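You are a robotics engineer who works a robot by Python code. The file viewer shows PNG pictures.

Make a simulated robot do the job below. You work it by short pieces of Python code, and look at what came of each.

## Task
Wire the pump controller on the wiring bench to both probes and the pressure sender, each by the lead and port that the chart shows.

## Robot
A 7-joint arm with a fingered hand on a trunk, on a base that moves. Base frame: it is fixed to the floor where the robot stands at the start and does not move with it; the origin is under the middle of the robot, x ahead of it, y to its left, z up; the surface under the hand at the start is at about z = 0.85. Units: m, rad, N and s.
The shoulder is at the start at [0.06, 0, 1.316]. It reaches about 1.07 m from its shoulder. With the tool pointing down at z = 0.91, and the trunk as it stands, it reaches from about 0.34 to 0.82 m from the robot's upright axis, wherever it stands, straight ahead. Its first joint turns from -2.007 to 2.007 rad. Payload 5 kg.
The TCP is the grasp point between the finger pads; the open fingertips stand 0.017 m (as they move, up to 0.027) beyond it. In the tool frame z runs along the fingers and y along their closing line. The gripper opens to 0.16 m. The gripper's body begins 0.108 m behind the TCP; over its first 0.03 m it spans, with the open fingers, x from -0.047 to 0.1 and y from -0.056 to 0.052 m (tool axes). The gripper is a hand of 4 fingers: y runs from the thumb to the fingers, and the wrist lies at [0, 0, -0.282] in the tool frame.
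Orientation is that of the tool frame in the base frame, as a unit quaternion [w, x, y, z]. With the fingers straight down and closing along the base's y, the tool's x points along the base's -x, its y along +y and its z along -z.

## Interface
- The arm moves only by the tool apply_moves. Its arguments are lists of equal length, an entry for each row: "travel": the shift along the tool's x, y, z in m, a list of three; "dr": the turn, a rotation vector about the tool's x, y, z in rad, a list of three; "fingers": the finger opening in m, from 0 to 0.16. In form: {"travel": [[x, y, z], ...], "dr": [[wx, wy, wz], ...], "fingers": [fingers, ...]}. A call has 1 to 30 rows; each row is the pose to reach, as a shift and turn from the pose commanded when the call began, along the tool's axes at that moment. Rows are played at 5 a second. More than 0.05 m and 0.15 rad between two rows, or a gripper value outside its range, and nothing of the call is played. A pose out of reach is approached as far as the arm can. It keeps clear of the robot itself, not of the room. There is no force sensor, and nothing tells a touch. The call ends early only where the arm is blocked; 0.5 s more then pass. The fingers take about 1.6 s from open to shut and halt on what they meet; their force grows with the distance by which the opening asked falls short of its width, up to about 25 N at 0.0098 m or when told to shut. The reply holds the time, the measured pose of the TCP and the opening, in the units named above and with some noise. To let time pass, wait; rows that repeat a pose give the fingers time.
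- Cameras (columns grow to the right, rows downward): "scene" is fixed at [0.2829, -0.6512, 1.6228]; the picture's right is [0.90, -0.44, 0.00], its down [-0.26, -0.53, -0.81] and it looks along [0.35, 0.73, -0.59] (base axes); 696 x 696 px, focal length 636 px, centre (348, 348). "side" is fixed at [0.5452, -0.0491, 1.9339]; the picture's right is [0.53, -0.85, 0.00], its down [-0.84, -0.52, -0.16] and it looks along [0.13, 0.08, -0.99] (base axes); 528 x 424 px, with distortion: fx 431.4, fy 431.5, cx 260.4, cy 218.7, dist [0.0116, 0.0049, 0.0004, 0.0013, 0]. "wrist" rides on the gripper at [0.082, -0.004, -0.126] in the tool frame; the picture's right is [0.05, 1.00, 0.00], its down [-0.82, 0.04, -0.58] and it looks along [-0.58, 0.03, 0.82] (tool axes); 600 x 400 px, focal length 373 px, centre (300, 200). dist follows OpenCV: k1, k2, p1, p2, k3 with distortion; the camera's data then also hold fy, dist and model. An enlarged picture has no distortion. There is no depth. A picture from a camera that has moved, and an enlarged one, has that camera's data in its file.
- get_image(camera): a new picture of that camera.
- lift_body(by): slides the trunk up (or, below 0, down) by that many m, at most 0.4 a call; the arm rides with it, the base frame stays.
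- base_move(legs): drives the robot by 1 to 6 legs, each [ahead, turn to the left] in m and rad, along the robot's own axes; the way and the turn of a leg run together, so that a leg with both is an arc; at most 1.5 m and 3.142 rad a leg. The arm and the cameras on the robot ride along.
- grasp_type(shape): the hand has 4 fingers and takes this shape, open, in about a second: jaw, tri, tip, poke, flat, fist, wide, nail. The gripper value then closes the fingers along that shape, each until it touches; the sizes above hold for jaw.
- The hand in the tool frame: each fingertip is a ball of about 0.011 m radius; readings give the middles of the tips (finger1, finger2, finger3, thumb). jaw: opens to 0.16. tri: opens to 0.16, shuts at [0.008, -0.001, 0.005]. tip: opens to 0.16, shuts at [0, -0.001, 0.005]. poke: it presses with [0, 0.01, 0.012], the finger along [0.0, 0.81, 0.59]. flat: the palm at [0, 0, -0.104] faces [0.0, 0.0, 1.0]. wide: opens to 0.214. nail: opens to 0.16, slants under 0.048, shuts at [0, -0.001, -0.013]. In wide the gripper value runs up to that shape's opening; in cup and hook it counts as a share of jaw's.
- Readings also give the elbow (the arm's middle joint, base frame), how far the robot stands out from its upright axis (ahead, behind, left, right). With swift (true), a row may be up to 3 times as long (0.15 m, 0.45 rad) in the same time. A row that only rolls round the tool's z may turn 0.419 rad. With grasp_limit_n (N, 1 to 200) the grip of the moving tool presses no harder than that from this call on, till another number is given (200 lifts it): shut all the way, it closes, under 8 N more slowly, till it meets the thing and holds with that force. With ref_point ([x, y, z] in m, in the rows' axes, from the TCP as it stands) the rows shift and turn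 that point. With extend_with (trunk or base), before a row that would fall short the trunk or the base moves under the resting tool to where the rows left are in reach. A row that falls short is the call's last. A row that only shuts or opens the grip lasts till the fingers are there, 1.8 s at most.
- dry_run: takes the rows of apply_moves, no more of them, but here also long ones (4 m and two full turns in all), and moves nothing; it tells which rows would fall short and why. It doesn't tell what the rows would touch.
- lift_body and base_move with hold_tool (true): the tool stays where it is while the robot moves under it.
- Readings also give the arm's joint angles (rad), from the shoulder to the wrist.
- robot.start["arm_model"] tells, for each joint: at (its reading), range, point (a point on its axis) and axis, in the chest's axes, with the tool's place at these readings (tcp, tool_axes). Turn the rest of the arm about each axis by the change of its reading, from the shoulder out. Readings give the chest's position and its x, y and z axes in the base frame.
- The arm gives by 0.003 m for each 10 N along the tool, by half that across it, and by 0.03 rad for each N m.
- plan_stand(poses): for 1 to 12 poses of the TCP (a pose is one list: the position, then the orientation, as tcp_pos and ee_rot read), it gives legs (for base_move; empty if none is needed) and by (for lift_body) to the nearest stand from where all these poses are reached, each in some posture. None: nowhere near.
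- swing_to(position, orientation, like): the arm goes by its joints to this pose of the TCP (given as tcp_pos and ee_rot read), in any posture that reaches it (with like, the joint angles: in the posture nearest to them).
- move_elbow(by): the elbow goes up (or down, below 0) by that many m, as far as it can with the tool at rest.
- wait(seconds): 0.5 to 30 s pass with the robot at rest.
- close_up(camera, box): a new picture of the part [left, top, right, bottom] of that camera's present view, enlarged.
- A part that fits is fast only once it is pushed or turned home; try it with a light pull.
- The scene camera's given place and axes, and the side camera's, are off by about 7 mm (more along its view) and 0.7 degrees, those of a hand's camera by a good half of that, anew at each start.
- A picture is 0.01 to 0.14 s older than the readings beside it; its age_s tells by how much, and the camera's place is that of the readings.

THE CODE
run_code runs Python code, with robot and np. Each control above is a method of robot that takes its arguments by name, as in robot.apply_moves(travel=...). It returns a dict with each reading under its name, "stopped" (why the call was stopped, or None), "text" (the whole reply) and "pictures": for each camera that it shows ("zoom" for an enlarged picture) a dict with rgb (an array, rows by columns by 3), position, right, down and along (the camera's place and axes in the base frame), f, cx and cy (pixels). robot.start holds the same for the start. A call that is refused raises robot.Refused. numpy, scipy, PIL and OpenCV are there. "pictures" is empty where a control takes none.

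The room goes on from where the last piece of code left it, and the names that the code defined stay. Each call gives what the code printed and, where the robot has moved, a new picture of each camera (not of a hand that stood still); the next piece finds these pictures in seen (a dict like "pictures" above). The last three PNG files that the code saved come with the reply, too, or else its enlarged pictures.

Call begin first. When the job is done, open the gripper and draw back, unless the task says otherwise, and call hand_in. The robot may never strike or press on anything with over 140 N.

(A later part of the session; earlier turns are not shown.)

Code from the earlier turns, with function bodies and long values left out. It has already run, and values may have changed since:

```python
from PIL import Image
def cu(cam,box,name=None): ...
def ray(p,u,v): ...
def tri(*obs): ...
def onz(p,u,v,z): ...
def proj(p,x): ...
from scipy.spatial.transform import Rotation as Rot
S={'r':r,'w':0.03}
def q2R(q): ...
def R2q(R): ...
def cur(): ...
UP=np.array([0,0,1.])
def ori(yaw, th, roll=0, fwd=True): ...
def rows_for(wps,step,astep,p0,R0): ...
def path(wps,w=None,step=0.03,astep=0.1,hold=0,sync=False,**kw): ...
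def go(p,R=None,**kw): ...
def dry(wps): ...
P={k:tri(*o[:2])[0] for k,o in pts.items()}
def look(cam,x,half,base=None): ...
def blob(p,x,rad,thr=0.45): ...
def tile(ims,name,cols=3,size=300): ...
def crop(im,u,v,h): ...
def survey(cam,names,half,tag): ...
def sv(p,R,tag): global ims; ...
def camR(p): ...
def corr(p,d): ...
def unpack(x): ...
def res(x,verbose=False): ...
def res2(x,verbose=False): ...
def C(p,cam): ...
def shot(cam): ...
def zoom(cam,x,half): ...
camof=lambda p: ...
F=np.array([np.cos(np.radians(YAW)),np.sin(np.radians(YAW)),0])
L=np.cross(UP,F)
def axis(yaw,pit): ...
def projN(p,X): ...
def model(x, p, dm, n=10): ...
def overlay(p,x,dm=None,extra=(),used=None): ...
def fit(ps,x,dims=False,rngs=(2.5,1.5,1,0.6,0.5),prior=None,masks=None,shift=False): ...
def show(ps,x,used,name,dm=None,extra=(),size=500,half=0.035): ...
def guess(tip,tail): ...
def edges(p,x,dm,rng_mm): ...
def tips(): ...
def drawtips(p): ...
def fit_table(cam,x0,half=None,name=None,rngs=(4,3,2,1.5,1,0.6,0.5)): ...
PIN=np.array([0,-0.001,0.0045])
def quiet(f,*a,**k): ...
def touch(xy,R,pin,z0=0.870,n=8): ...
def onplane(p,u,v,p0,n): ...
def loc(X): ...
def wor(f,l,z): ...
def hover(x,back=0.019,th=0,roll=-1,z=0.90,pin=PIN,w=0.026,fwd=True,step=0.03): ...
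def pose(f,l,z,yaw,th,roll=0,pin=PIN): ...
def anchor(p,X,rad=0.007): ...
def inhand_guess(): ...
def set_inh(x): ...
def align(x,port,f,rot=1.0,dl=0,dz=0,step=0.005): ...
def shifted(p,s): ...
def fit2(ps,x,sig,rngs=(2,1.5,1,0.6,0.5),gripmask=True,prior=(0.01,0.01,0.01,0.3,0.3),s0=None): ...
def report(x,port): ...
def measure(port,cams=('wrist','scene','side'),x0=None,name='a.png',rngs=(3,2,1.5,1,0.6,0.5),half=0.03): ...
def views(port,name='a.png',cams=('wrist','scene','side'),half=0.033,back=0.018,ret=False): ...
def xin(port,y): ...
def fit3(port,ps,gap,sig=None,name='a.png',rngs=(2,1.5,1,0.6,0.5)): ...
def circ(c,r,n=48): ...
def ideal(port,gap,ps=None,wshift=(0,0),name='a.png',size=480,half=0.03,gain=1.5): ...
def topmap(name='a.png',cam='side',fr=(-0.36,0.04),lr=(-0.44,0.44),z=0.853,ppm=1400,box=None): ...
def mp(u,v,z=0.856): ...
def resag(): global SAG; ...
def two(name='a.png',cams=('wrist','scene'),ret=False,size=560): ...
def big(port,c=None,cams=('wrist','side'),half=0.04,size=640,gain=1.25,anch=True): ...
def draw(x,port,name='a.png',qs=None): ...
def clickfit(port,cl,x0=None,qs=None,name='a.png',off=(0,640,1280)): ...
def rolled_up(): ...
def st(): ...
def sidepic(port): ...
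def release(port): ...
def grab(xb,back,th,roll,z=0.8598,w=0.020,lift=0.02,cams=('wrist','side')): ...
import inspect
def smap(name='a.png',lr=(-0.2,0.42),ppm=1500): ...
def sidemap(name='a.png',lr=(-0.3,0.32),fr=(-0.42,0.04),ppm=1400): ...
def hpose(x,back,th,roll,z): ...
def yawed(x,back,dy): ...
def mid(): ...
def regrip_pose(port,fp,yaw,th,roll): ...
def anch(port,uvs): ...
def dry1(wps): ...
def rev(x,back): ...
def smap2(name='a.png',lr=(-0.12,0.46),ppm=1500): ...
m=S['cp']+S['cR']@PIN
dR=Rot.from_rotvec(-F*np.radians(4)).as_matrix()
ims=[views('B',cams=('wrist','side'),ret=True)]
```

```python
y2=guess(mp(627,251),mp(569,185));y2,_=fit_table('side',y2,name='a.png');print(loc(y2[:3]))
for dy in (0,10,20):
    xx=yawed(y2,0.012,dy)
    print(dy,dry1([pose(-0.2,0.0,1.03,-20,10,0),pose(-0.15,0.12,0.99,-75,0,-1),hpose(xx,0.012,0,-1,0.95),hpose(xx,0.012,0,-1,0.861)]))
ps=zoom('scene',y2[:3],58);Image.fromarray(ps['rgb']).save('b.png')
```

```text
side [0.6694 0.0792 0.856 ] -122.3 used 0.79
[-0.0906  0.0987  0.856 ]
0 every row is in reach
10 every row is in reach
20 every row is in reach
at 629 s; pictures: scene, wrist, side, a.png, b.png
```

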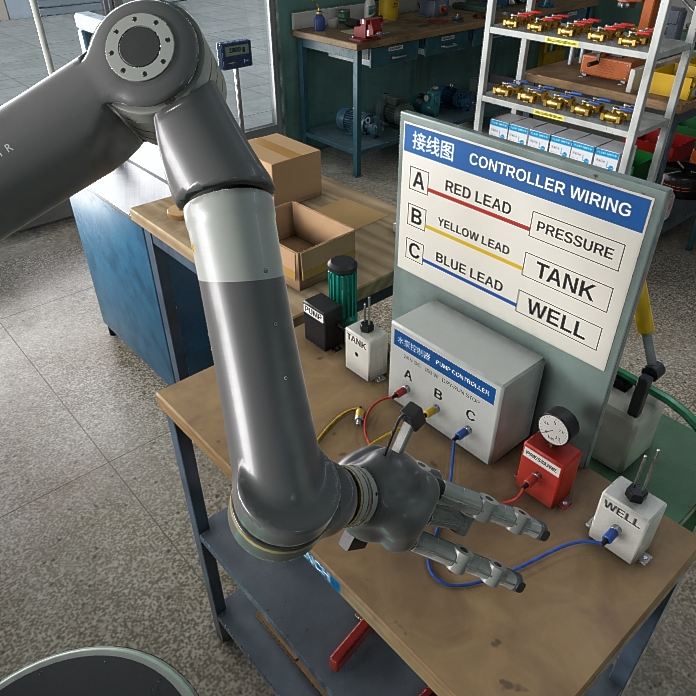

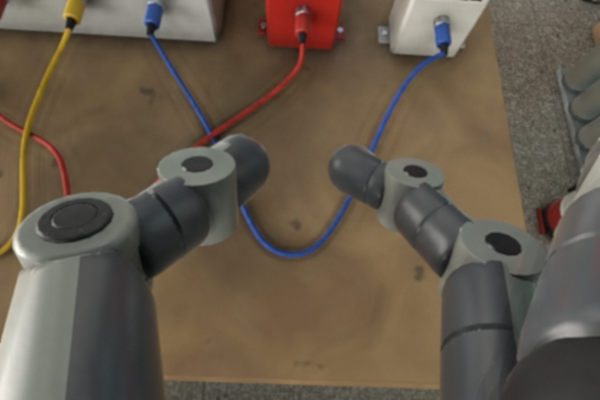

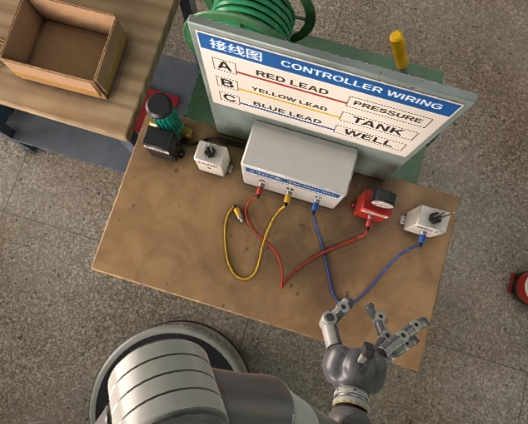

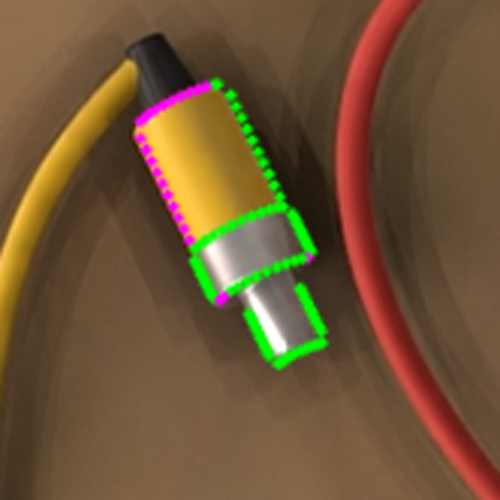

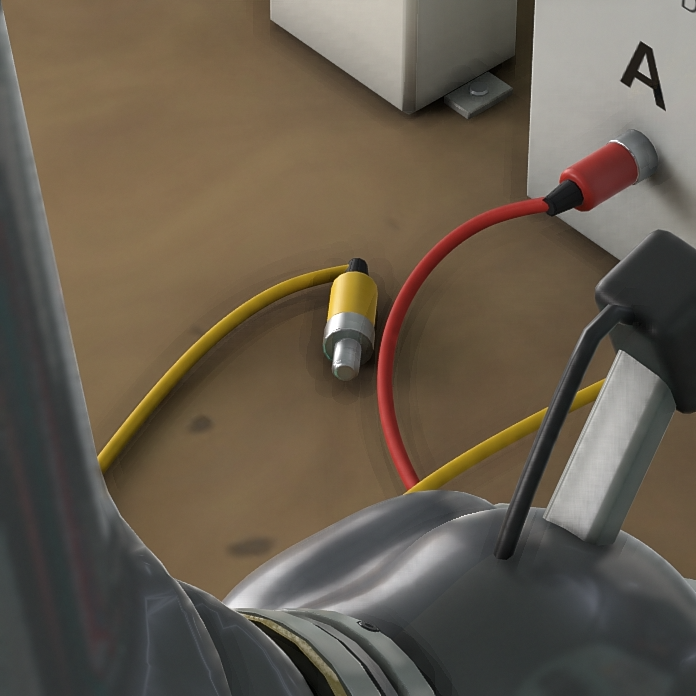

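```python
go(S['cp'],w=0.004,grasp_limit_n=5,hold=1)
xx=yawed(y2,0.016,6)
path([pose(-0.2,0.0,1.03,-20,10,0),pose(-0.15,0.12,0.99,-75,0,-1),hpose(xx,0.016,0,-1,0.96)],step=0.035,astep=0.12,hold=1)
print([loc(t) for t in tips()],S['r']['elbow'])
hover(xx,back=0.016,th=0,roll=-1,z=0.905,w=0.004,step=0.012)
two('a.png',cams=('wrist','scene'));resag()
```

```text
at [ 0.6201 -0.2453  1.0315] err mm [ 1.2  0.2 -2.5] deg [-0.1   0.1  -0.15] w 0.0035 j [0.009, 1.035, -0.841, 2.065, -0.489, -1.637, 2.724]
at [0.6768 0.0934 0.9648] err mm [-0.7  1.  -1.1] deg [-0.04  0.59  0.06] w 0.0049 j [-0.602, 1.038, -0.675, 1.497, 0.49, 1.023, 2.995]
[array([-0.1922,  0.1688,  0.977 ]), array([-0.0887,  0.1183,  0.9587]), array([-0.1532,  0.2148,  0.9787]), array([-0.0689,  0.1001,  0.9608])] [0.3631, 0.1753, 1.4713]
at [0.677  0.0933 0.909 ] err mm [-0.5  0.9 -1.9] deg [-0.04  0.59  0.06] w 0.0049 j [-0.648, 1.194, -0.763, 1.466, 0.691, 1.026, 2.89]
sag [-0.   0.9 -2. ]
at 642 s; pictures: scene, wrist, side, a.png
```

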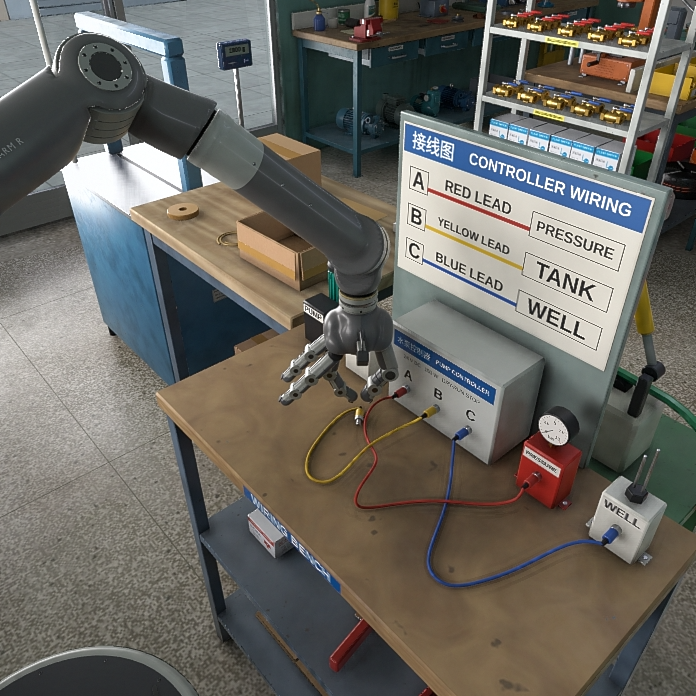

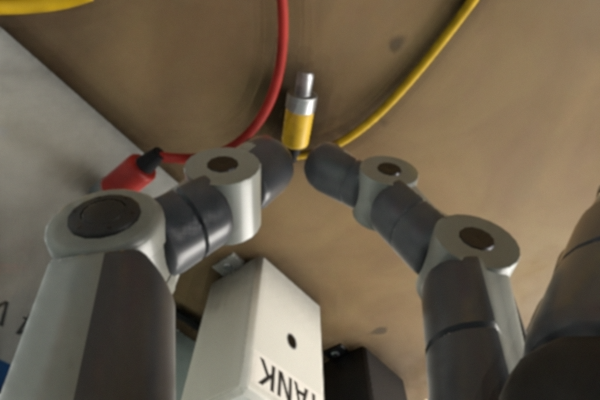

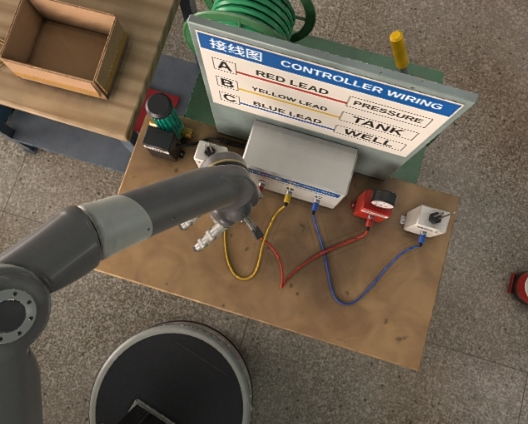

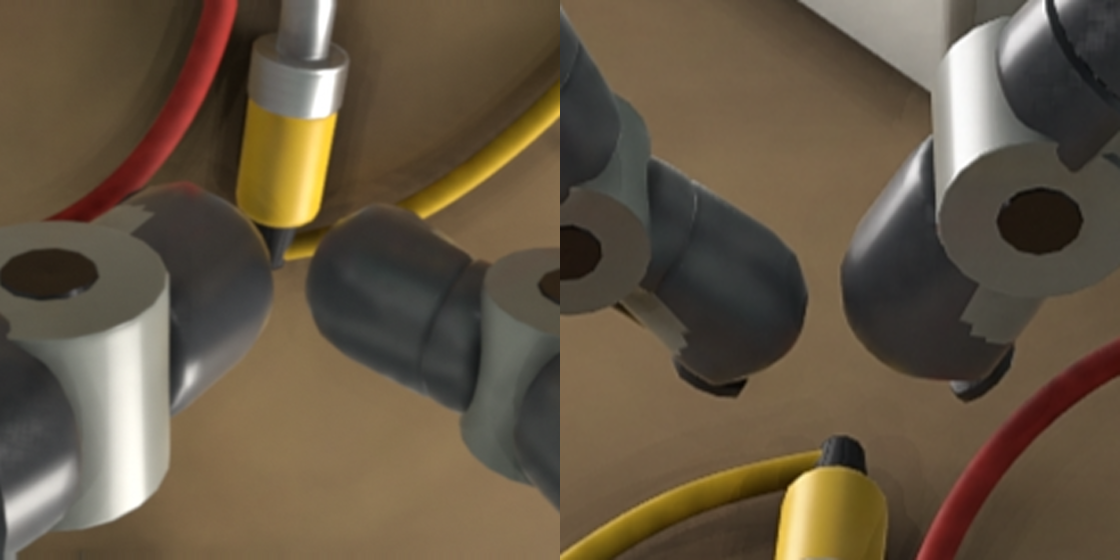

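```python
y2w,_=fit_table('wrist',y2,half=130);print(loc(y2w[:3]))
y2[:3]=(y2[:3]+y2w[:3])/2
xx=yawed(y2,0.016,6)
hover(xx,back=0.016,th=0,roll=-1,z=0.88,w=0.004,step=0.005);i0=two(ret=True)
hover(xx,back=0.016,th=0,roll=-1,z=0.8668,w=0.004,step=0.002);i1=two(ret=True);print([loc(t) for t in tips()],S['r']['width'])
tile([i0[0],i1[0],i0[1],i1[1]],'a.png',2,480)
```

```text
wrist [0.6704 0.0814 0.856 ] -122.2 used 0.84
[-0.0891  0.1004  0.856 ]
at [0.6778 0.0941 0.8841] err mm [ 0.3  0.7 -1.8] deg [-0.14  0.53  0.15] w 0.0049 j [-0.667, 1.262, -0.798, 1.447, 0.773, 1.038, 2.852]
at [0.6765 0.0962 0.8736] err mm [-1.   2.8  0.9] deg [-0.16  0.12  0.16] w 0.0045 j [-0.665, 1.279, -0.789, 1.442, 0.796, 1.016, 2.855]
[array([-0.192 ,  0.1714,  0.8847]), array([-0.0882,  0.121 ,  0.8674]), array([-0.1531,  0.2175,  0.8865]), array([-0.0684,  0.1028,  0.8698])] 0.0045
at 645 s; pictures: scene, wrist, side, a.png
```

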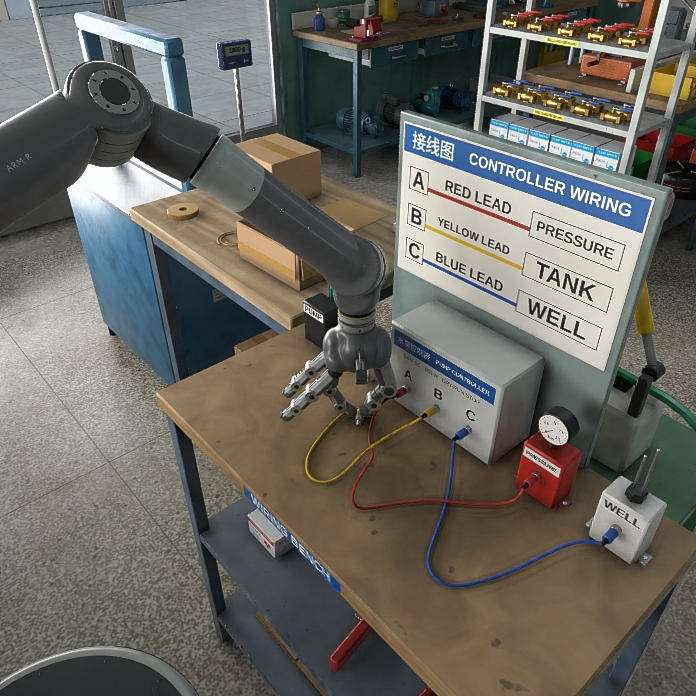

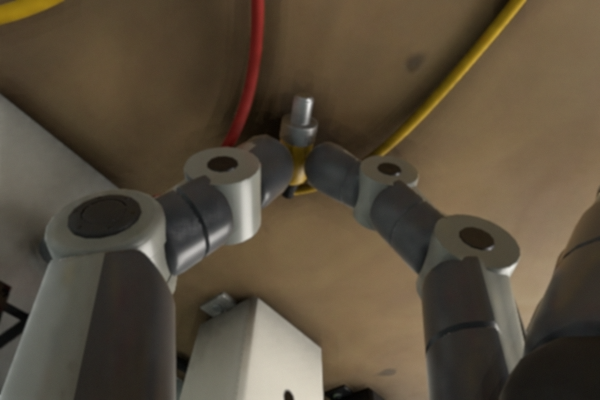

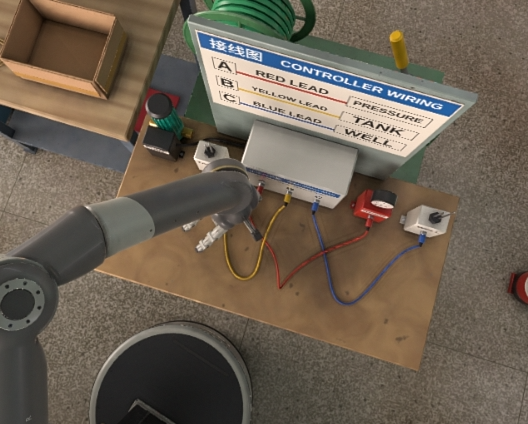

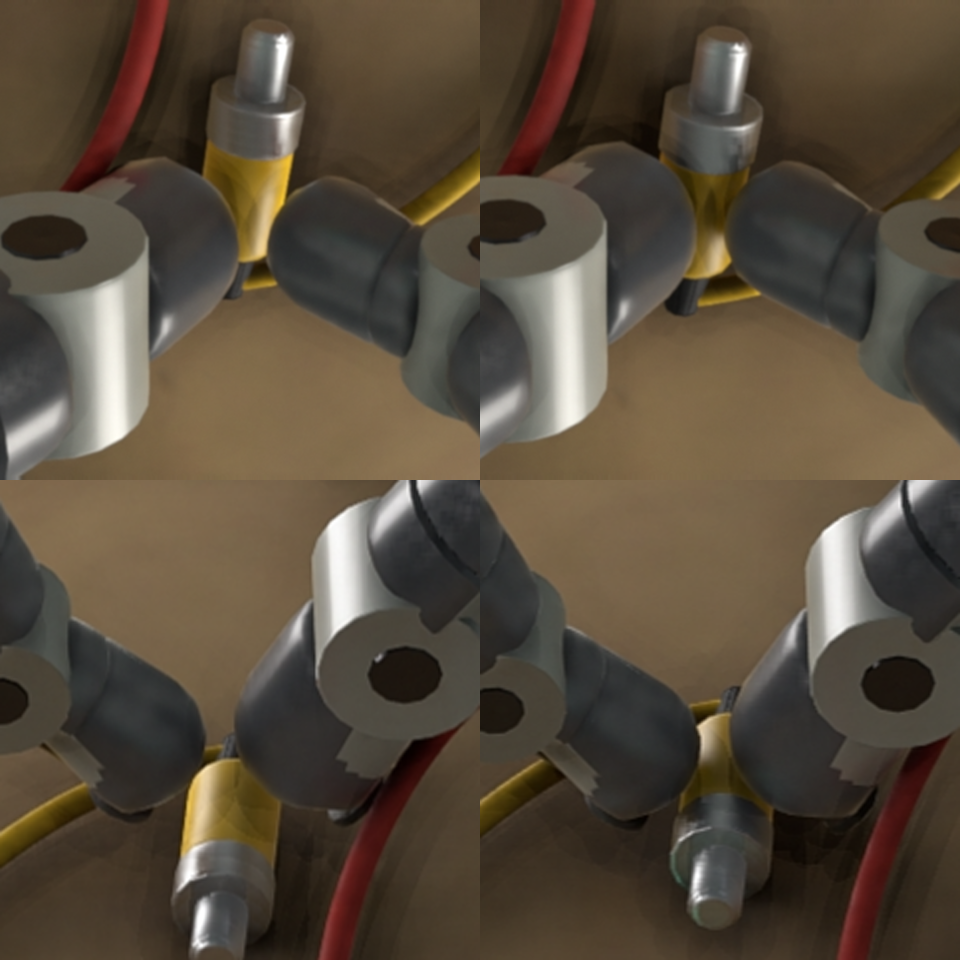

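```python
wps=[pose(-0.095,0.15,0.8668,-110,0,-1),pose(-0.14,0.19,0.8668,-88,0,-1)]
path(wps,step=0.005,astep=0.03,hold=1);print([loc(t) for t in tips()],S['r']['width']);two('a.png');smap2('b.png')
```

```text
at [0.5962 0.1555 0.8731] err mm [-0.8  1.7  0.4] deg [ 0.15 -0.13  0.11] w 0.0043 j [-0.773, 1.119, -0.646, 1.705, 0.827, 0.785, 2.454]
[array([-0.2684,  0.1892,  0.8837]), array([-0.1543,  0.1938,  0.8668]), array([-0.2559,  0.2482,  0.8858]), array([-0.127 ,  0.1873,  0.8693])] 0.0043
at 650 s; pictures: scene, wrist, side, a.png, b.png
```

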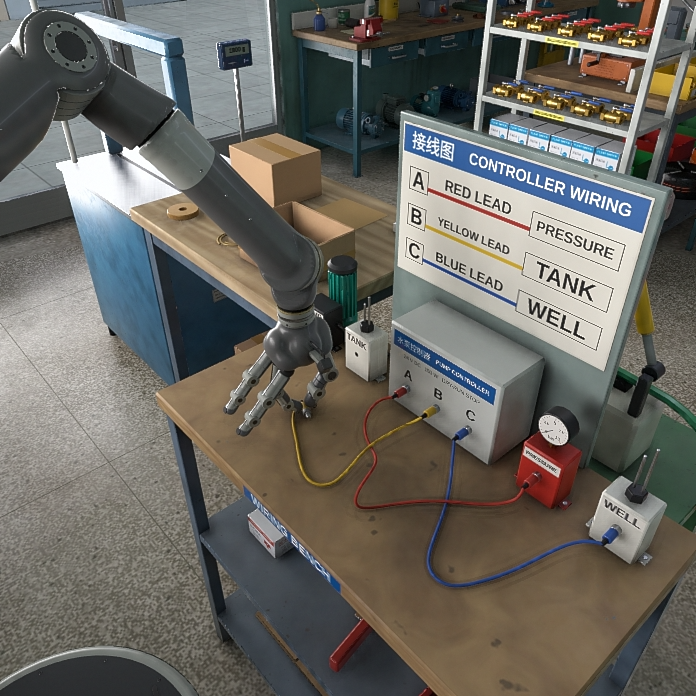

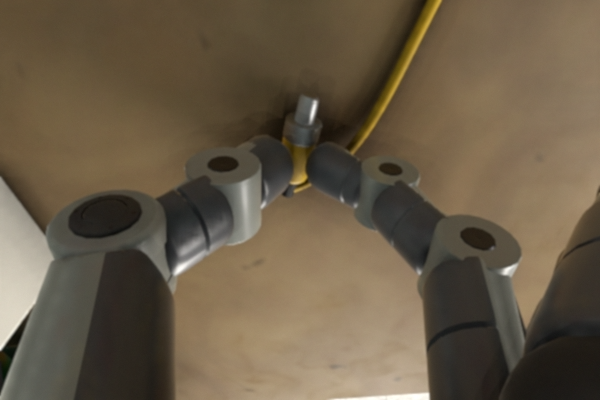

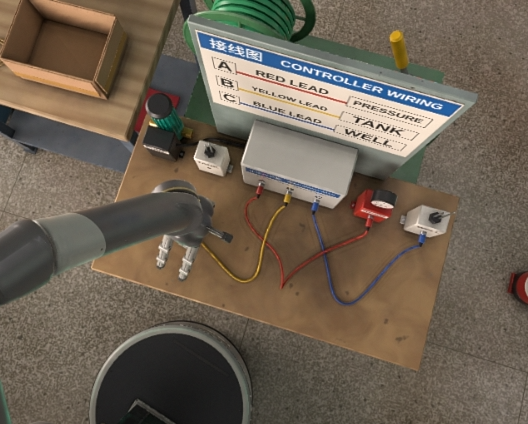

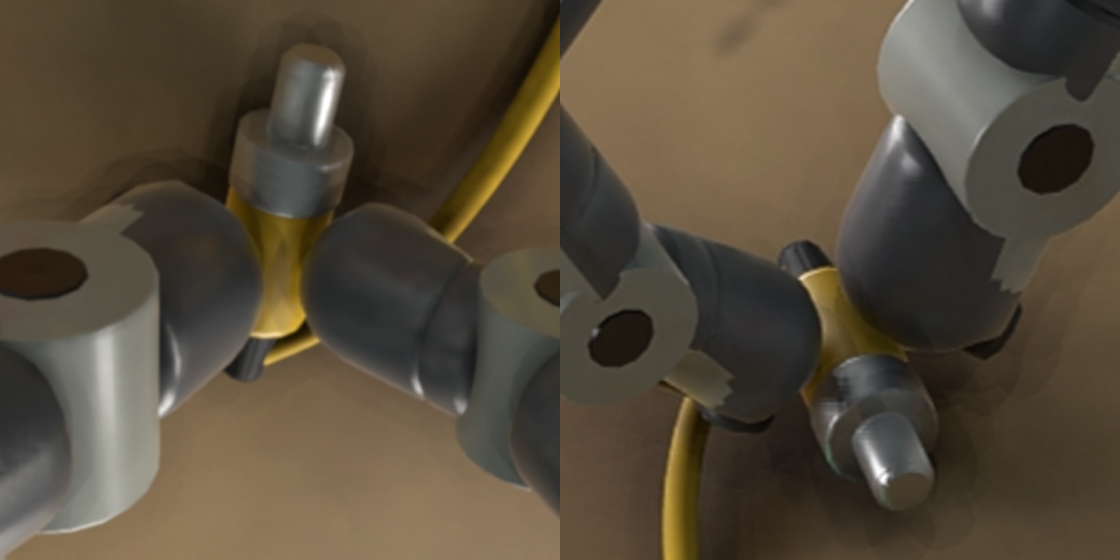

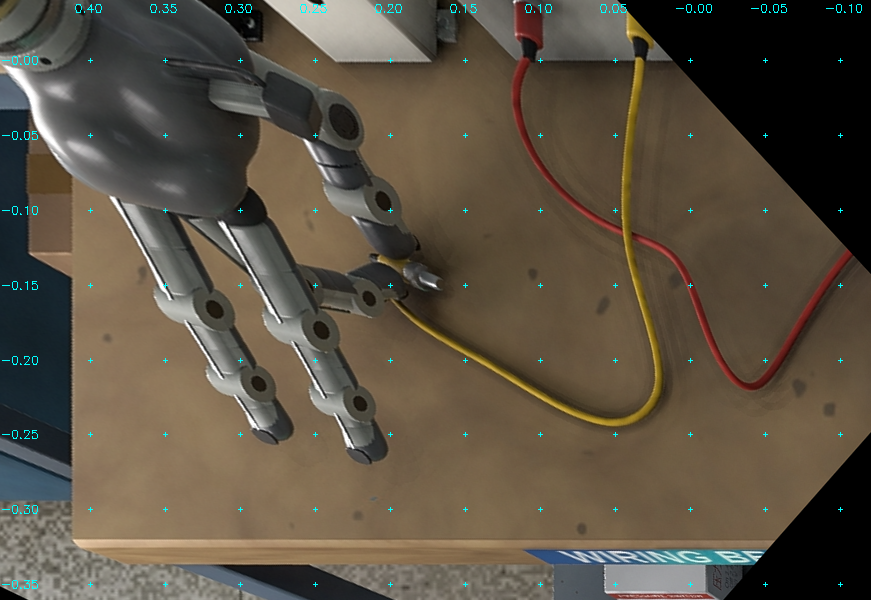

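```python
wps=[pose(-0.17,0.205,0.8668,-50,0,-1),pose(-0.22,0.205,0.8668,-15,0,-1),pose(-0.275,0.19,0.8668,2,0,-1)]
print(dry1(wps))
path(wps,step=0.005,astep=0.035,hold=1);print([loc(t) for t in tips()],S['r']['width']);two('a.png');smap2('b.png')
```

```text
every row is in reach
at [0.4669 0.1193 0.8726] err mm [-0.8  1.5 -0.1] deg [ 0.15 -0.24  0.06] w 0.0052 j [-0.394, 0.843, -0.133, 2.129, 0.559, 0.234, 1.178]
[array([-0.2739,  0.063 ,  0.8834]), array([-0.2783,  0.177 ,  0.8663]), array([-0.333 ,  0.0755,  0.8851]), array([-0.2719,  0.2043,  0.8688])] 0.0052
at 661 s; pictures: scene, wrist, side, a.png, b.png
```

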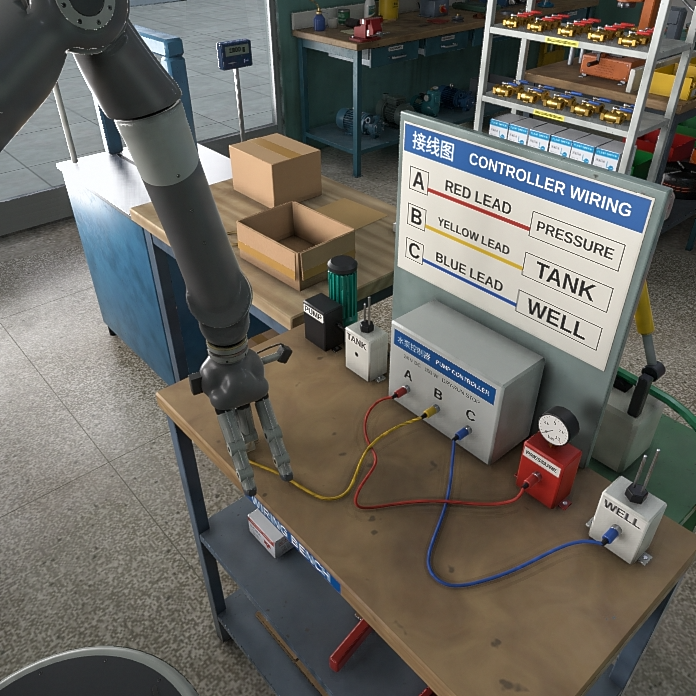

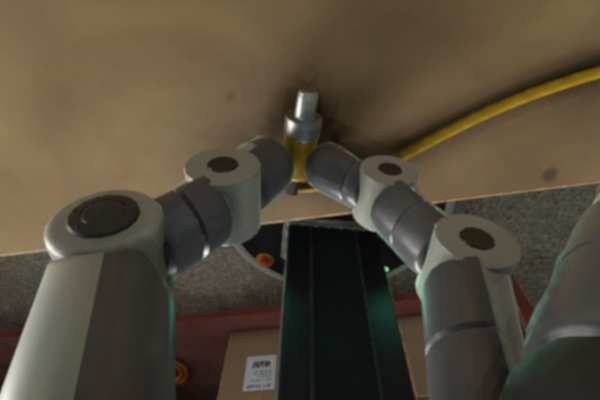

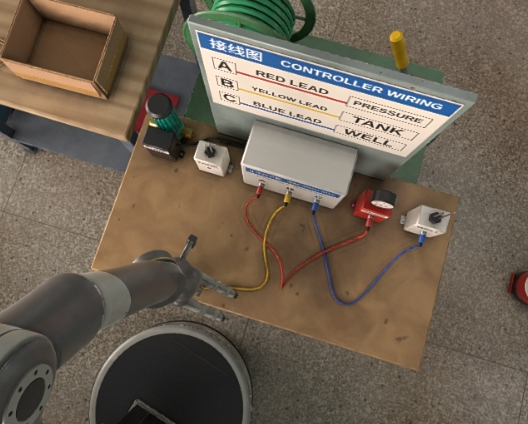

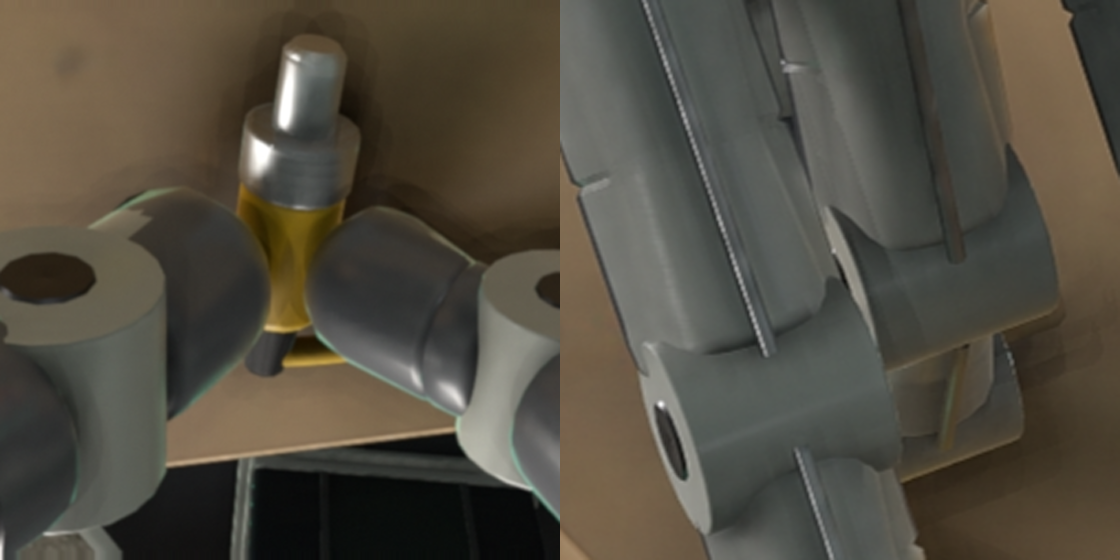

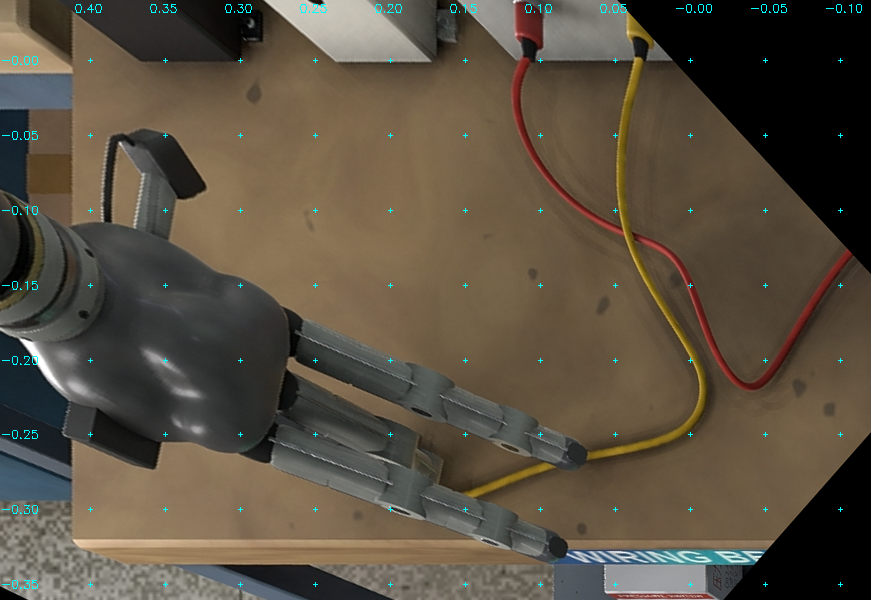

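```python
go(S['cp']+0.006*UP,step=0.001,hold=2)
go(S['cp']+0.028*UP,step=0.005,hold=2,w=0.02)
pw=shot('wrist');Image.fromarray(pw['rgb']).save('b.png')
```

```text
at [0.467  0.1178 0.879 ] err mm [-0.7 -0.   0.3] deg [ 0.15 -0.24 -0.05] w 0.0052 j [-0.405, 0.826, -0.143, 2.136, 0.553, 0.248, 1.18]
at [0.4677 0.1198 0.9061] err mm [-0.   2.  -0.6] deg [ 0.15 -0.24 -0.05] w 0.0209 j [-0.45, 0.759, -0.192, 2.161, 0.52, 0.311, 1.189]
at 665 s; pictures: scene, wrist, side, b.png
```

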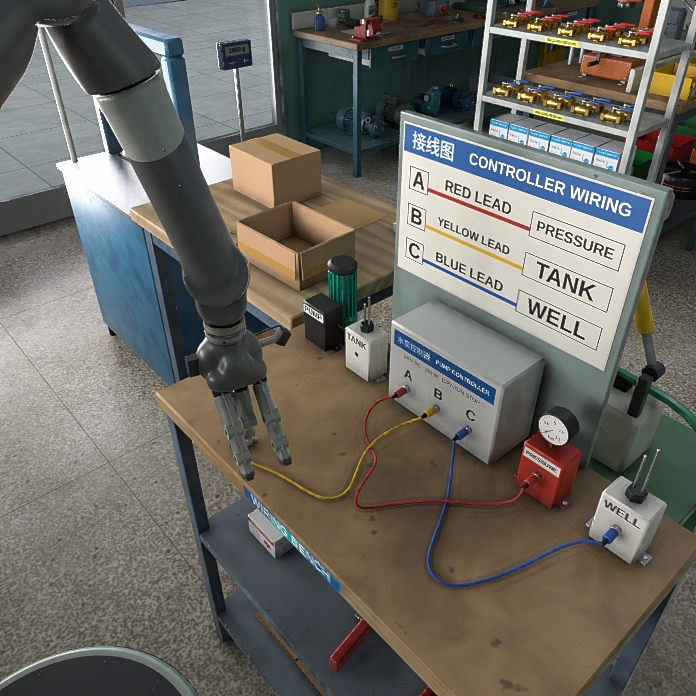

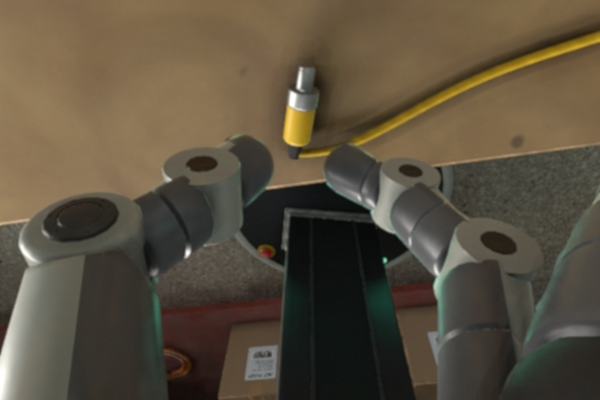

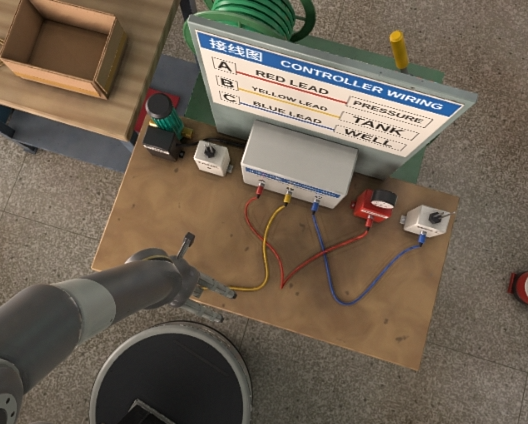

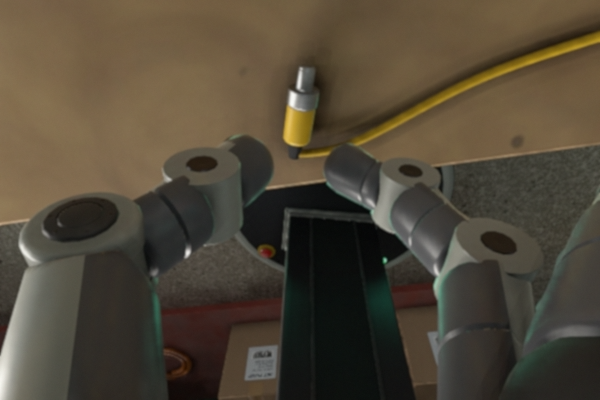

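```python
x=guess(onz(pw,307,68,0.857),onz(pw,293,158,0.856))
x,_=fit_table('wrist',x,name='a.png',half=110);print(loc(x[:3]))
lt=loc(P['TANK'])[1];print(lt)
Tp=[pose(-0.27,0.19,0.90,-6,65,3),pose(-0.22,0.2,0.925,5,65,12),pose(-0.1,lt,0.93,14,65,20),pose(-0.055,lt,0.905,14,65,20)]
for z in (0.915,0.90):
    dry([hpose(x,0.016,25,-1.5,0.915),hpose(x,0.016,45,-1.5,z),hpose(x,0.016,65,-1.5,z),hpose(x,0.016,65,-1.5,0.86)])
    print(dry1([hpose(x,0.016,25,-1.5,0.915),hpose(x,0.016,45,-1.5,z),hpose(x,0.016,65,-1.5,z),hpose(x,0.016,65,-1.5,0.86)]+Tp))
```

```text
wrist [0.4815 0.1195 0.856 ] -3.4 used 0.91
[-0.2617  0.1862  0.856 ]
0.20634654750146597
every row is in reach
fingertips at the last pose, as now bent (base frame): [[0.454, -0.004, 0.892], [0.465, 0.1, 0.859], [0.427, -0.002, 0.838], [0.465, 0.143, 0.861]]
every row is in reach
every row is in reach
fingertips at the last pose, as now bent (base frame): [[0.454, -0.004, 0.892], [0.465, 0.1, 0.859], [0.427, -0.002, 0.838], [0.465, 0.143, 0.861]]
every row is in reach
at 665 s; pictures: scene, wrist, side, a.png
```

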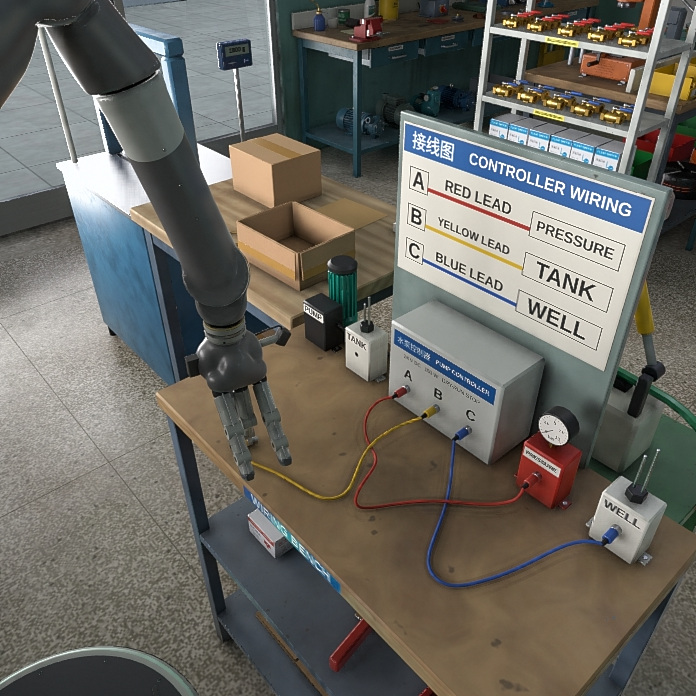

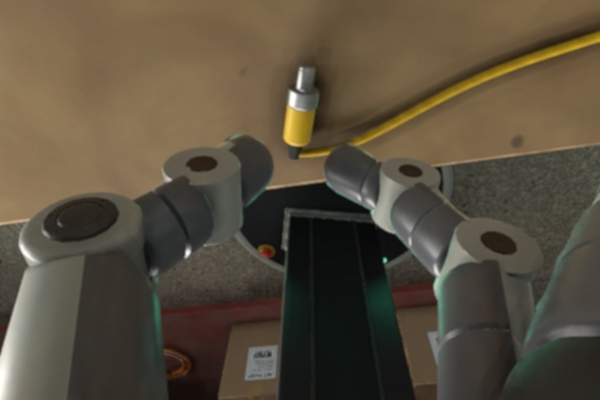

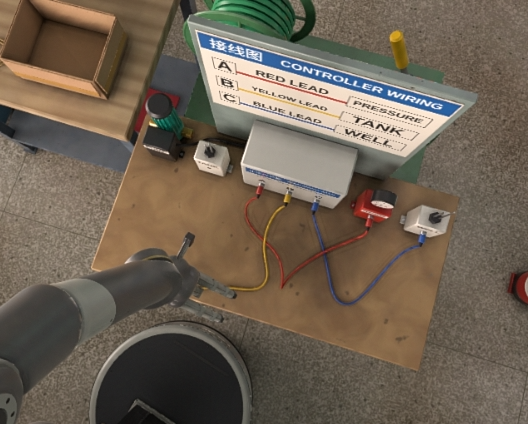

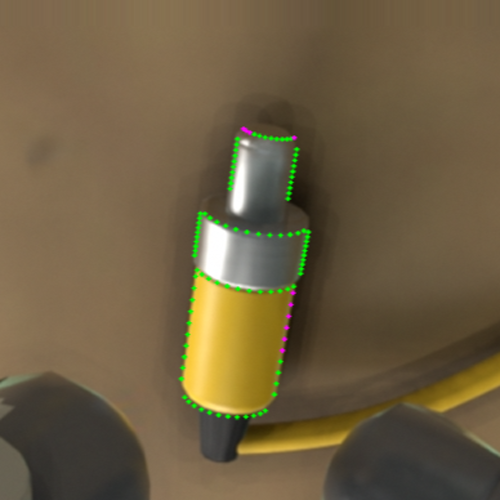

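```python
xx=yawed(x,0.016,-4)
path([hpose(xx,0.016,25,-1.5,0.915),hpose(xx,0.016,45,-1.5,0.908),hpose(xx,0.016,66,-1.5,0.90)],step=0.02,astep=0.08,hold=1,w=0.022)
hover(xx,back=0.016,th=66,roll=-1.5,z=0.885,w=0.022,step=0.01)
x,_=fit_table('wrist',x,name='a.png',half=110);print(loc(x[:3]));resag();print([loc(t) for t in tips()],S['r']['elbow'])
xs,_=fit_table('side',x,name='b.png');print(loc(xs[:3]))
print(dry1([hpose(xx,0.016,66,-1.5,0.86)]+Tp))
```

```text
at [0.4597 0.1201 0.9035] err mm [-1.6  1.   0.3] deg [ 0.07  0.05 -0.1 ] w 0.0225 j [-0.634, 1.299, 0.106, 2.409, 1.408, -1.995, 2.581]
at [0.4599 0.1203 0.8876] err mm [-1.4  1.2 -0.6] deg [0.14 0.04 0.22] w 0.0225 j [-0.644, 1.346, 0.098, 2.37, 1.41, -1.998, 2.594]
wrist [0.4837 0.1202 0.856 ] -3.2 used 0.74
[-0.2594  0.1863  0.856 ]
sag [-1.4  1.1 -0.9]
[array([-0.3287,  0.0777,  0.9171]), array([-0.2853,  0.1716,  0.8844]), array([-0.3529,  0.0882,  0.8628]), array([-0.2694,  0.2135,  0.8861])] [0.3656, 0.2354, 1.3511]
side [0.483  0.1179 0.856 ] -1.2 used 0.75
[-0.2606  0.1842  0.856 ]
every row is in reach
at 669 s; pictures: scene, wrist, side, a.png, b.png
```

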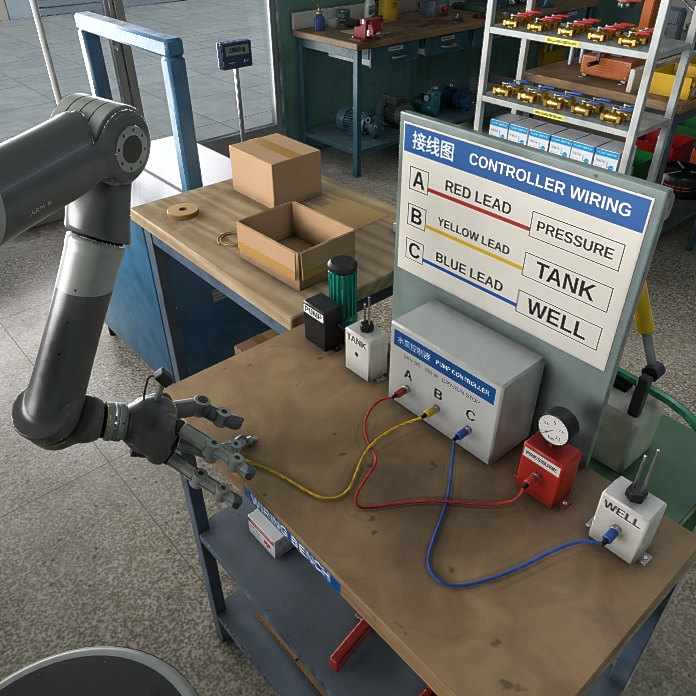

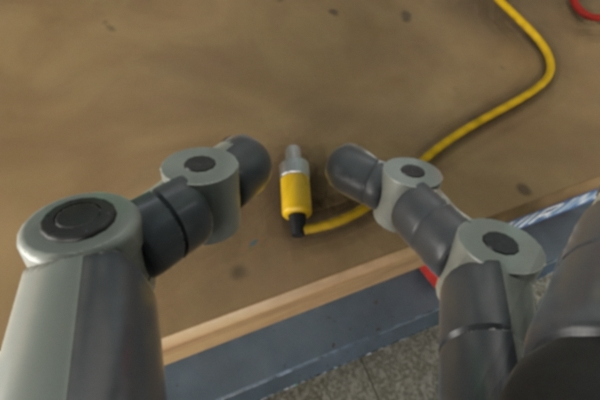

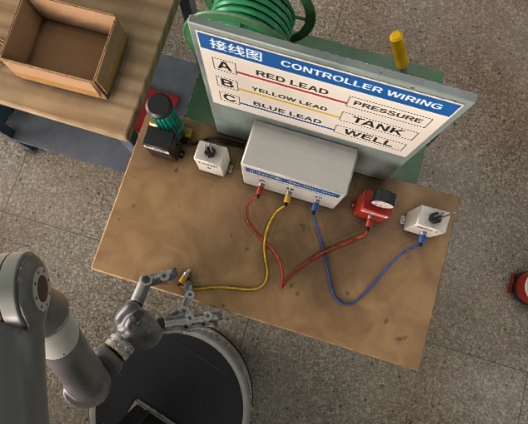

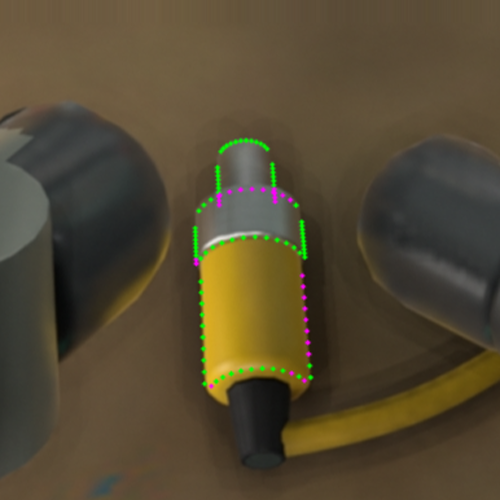

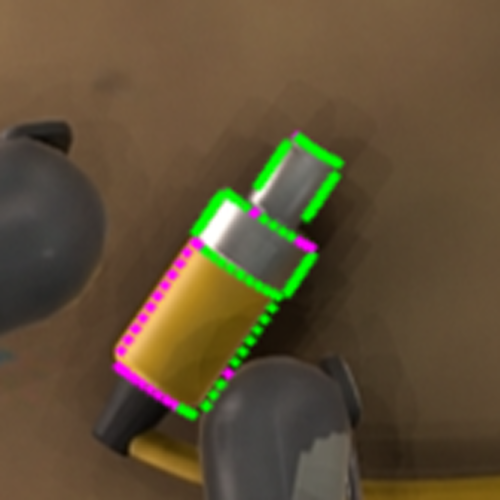

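```python
xx=yawed(x,0.016,-4);xx[:3]-=0.0005*L
grab(xx,0.016,67,-1.5,cams=('wrist','side'));print(S['r']['width'])
```

```text
at [0.4636 0.1204 0.8735] err mm [-1.5  1.4 -1.6] deg [-0.25  0.08 -0.09] w 0.0192 j [-0.641, 1.377, 0.094, 2.335, 1.421, -2.018, 2.595]
at [0.4645 0.1214 0.8632] err mm [-0.6  2.4  0.3] deg [-0.21  0.08 -0.35] w 0.0192 j [-0.649, 1.407, 0.091, 2.306, 1.424, -2.019, 2.602]
[0.8938 0.8601 0.8385 0.8628]
at [0.4652 0.1217 0.8636] err mm [0.1 2.7 0.7] deg [-0.   -0.09 -0.07] w 0.0039 j [-0.651, 1.407, 0.091, 2.307, 1.424, -2.023, 2.608]
[[0.0299, 0.1243, -0.0151], [0.0, 0.0135, 0.0075], [-0.0302, 0.1234, -0.0149], [-0.0006, -0.0188, 0.0051]] [0.8937 0.8603 0.8383 0.8616]
at [0.4638 0.1226 0.881 ] err mm [-1.3  3.6 -1.9] deg [-0.33  0.25 -0.15] w 0.0043 j [-0.649, 1.353, 0.093, 2.356, 1.422, -2.009, 2.594]
[[0.0304, 0.1101, -0.0044], [-0.0006, 0.0143, 0.0077], [-0.03, 0.1115, -0.0042], [-0.0006, -0.0179, 0.0044]]
0.0043
at 675 s; pictures: scene, wrist, side, a.png
```

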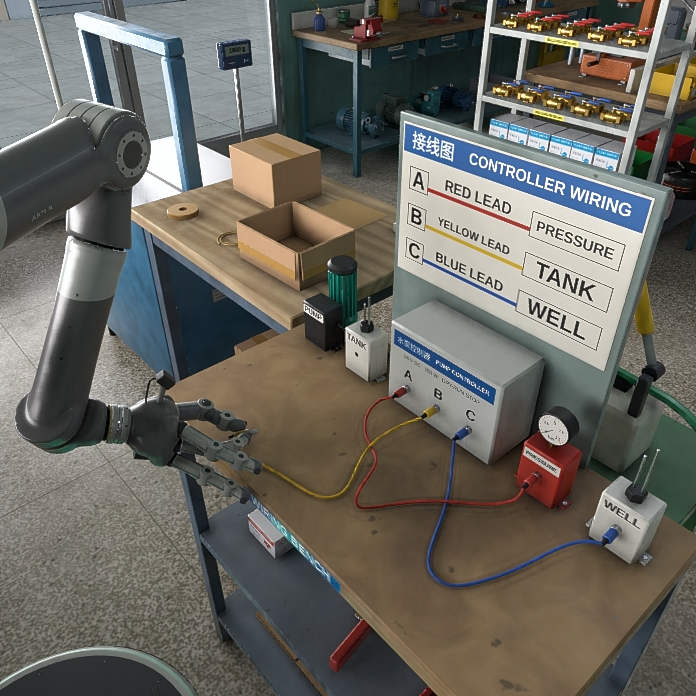

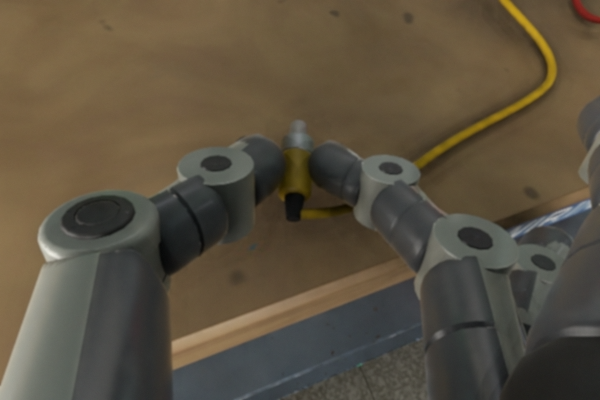

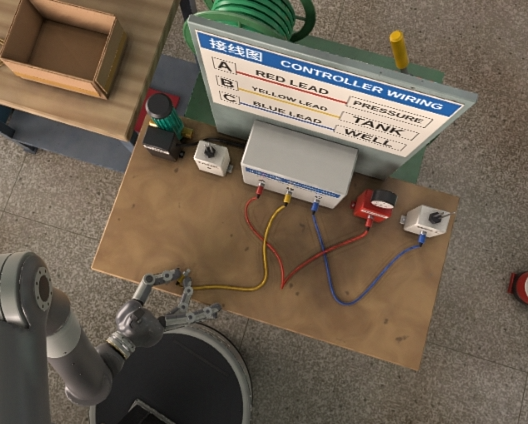

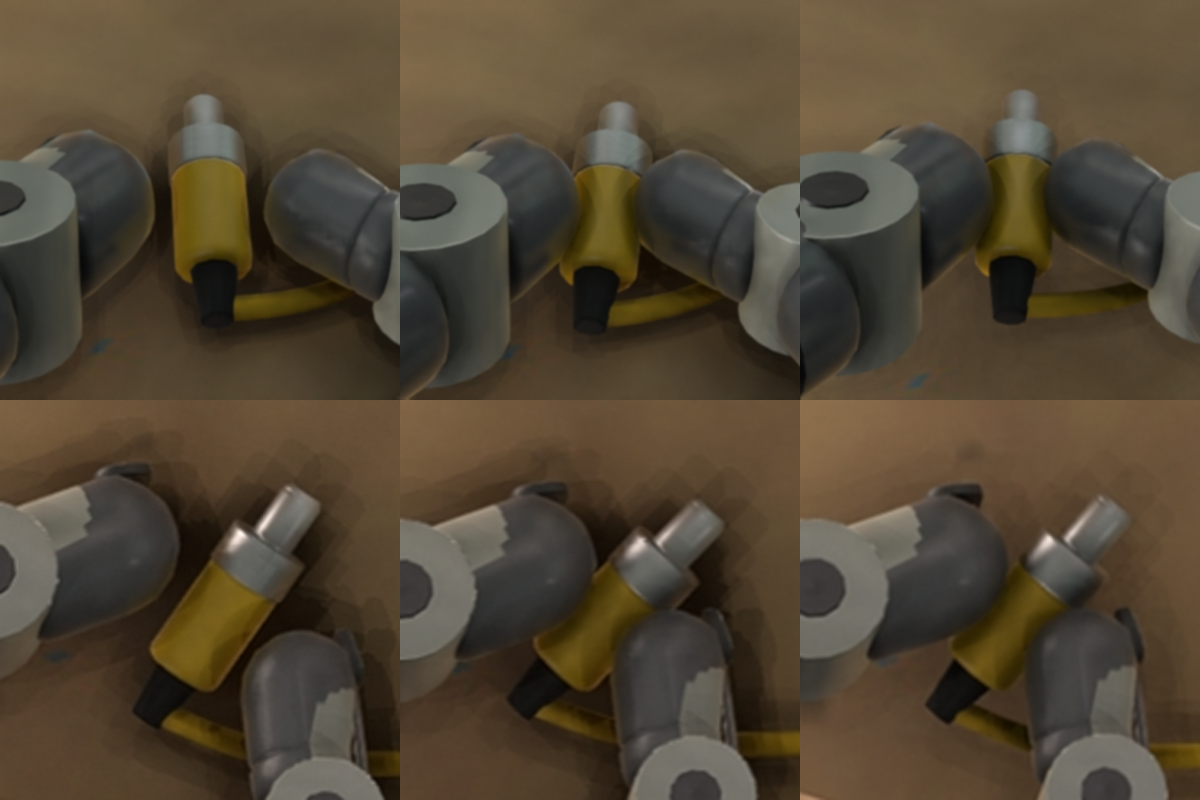

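```python
wps=[(S['cp']+[0,0,0.022],S['cR']),pose(-0.265,0.19,0.91,-5,67,8),pose(-0.21,0.2,0.925,6,67,20),pose(-0.1,lt,0.925,17,67,34),pose(-0.056,lt,0.905,17,67,34)]
print(dry1(wps))
path(wps,step=0.013,astep=0.06,hold=2);print(S['r']['width'],S['r']['fingertips']);sidemap('b.png',lr=(-0.25,0.42))
print([loc(t) for t in tips()])
big('TANK');draw(None,'TANK')
```

```text
every row is in reach
at [0.6705 0.1916 0.9079] err mm [-1.9  1.5 -0.5] deg [-0.18  0.15  0.2 ] w 0.0045 j [-0.56, 1.223, -0.087, 2.0, 0.867, -1.518, 1.496]
0.0045 [[0.0301, 0.1103, -0.0039], [-0.0006, 0.0143, 0.0077], [-0.0299, 0.1156, -0.0069], [0.0001, -0.0175, 0.004]]
[array([-0.0491,  0.1324,  0.994 ]), array([-0.0531,  0.1934,  0.913 ]), array([-0.0741,  0.0967,  0.9523]), array([-0.0573,  0.2207,  0.8969])]
anchor [0.46 0.72]
at 680 s; pictures: scene, wrist, side, b.png, a.png
```

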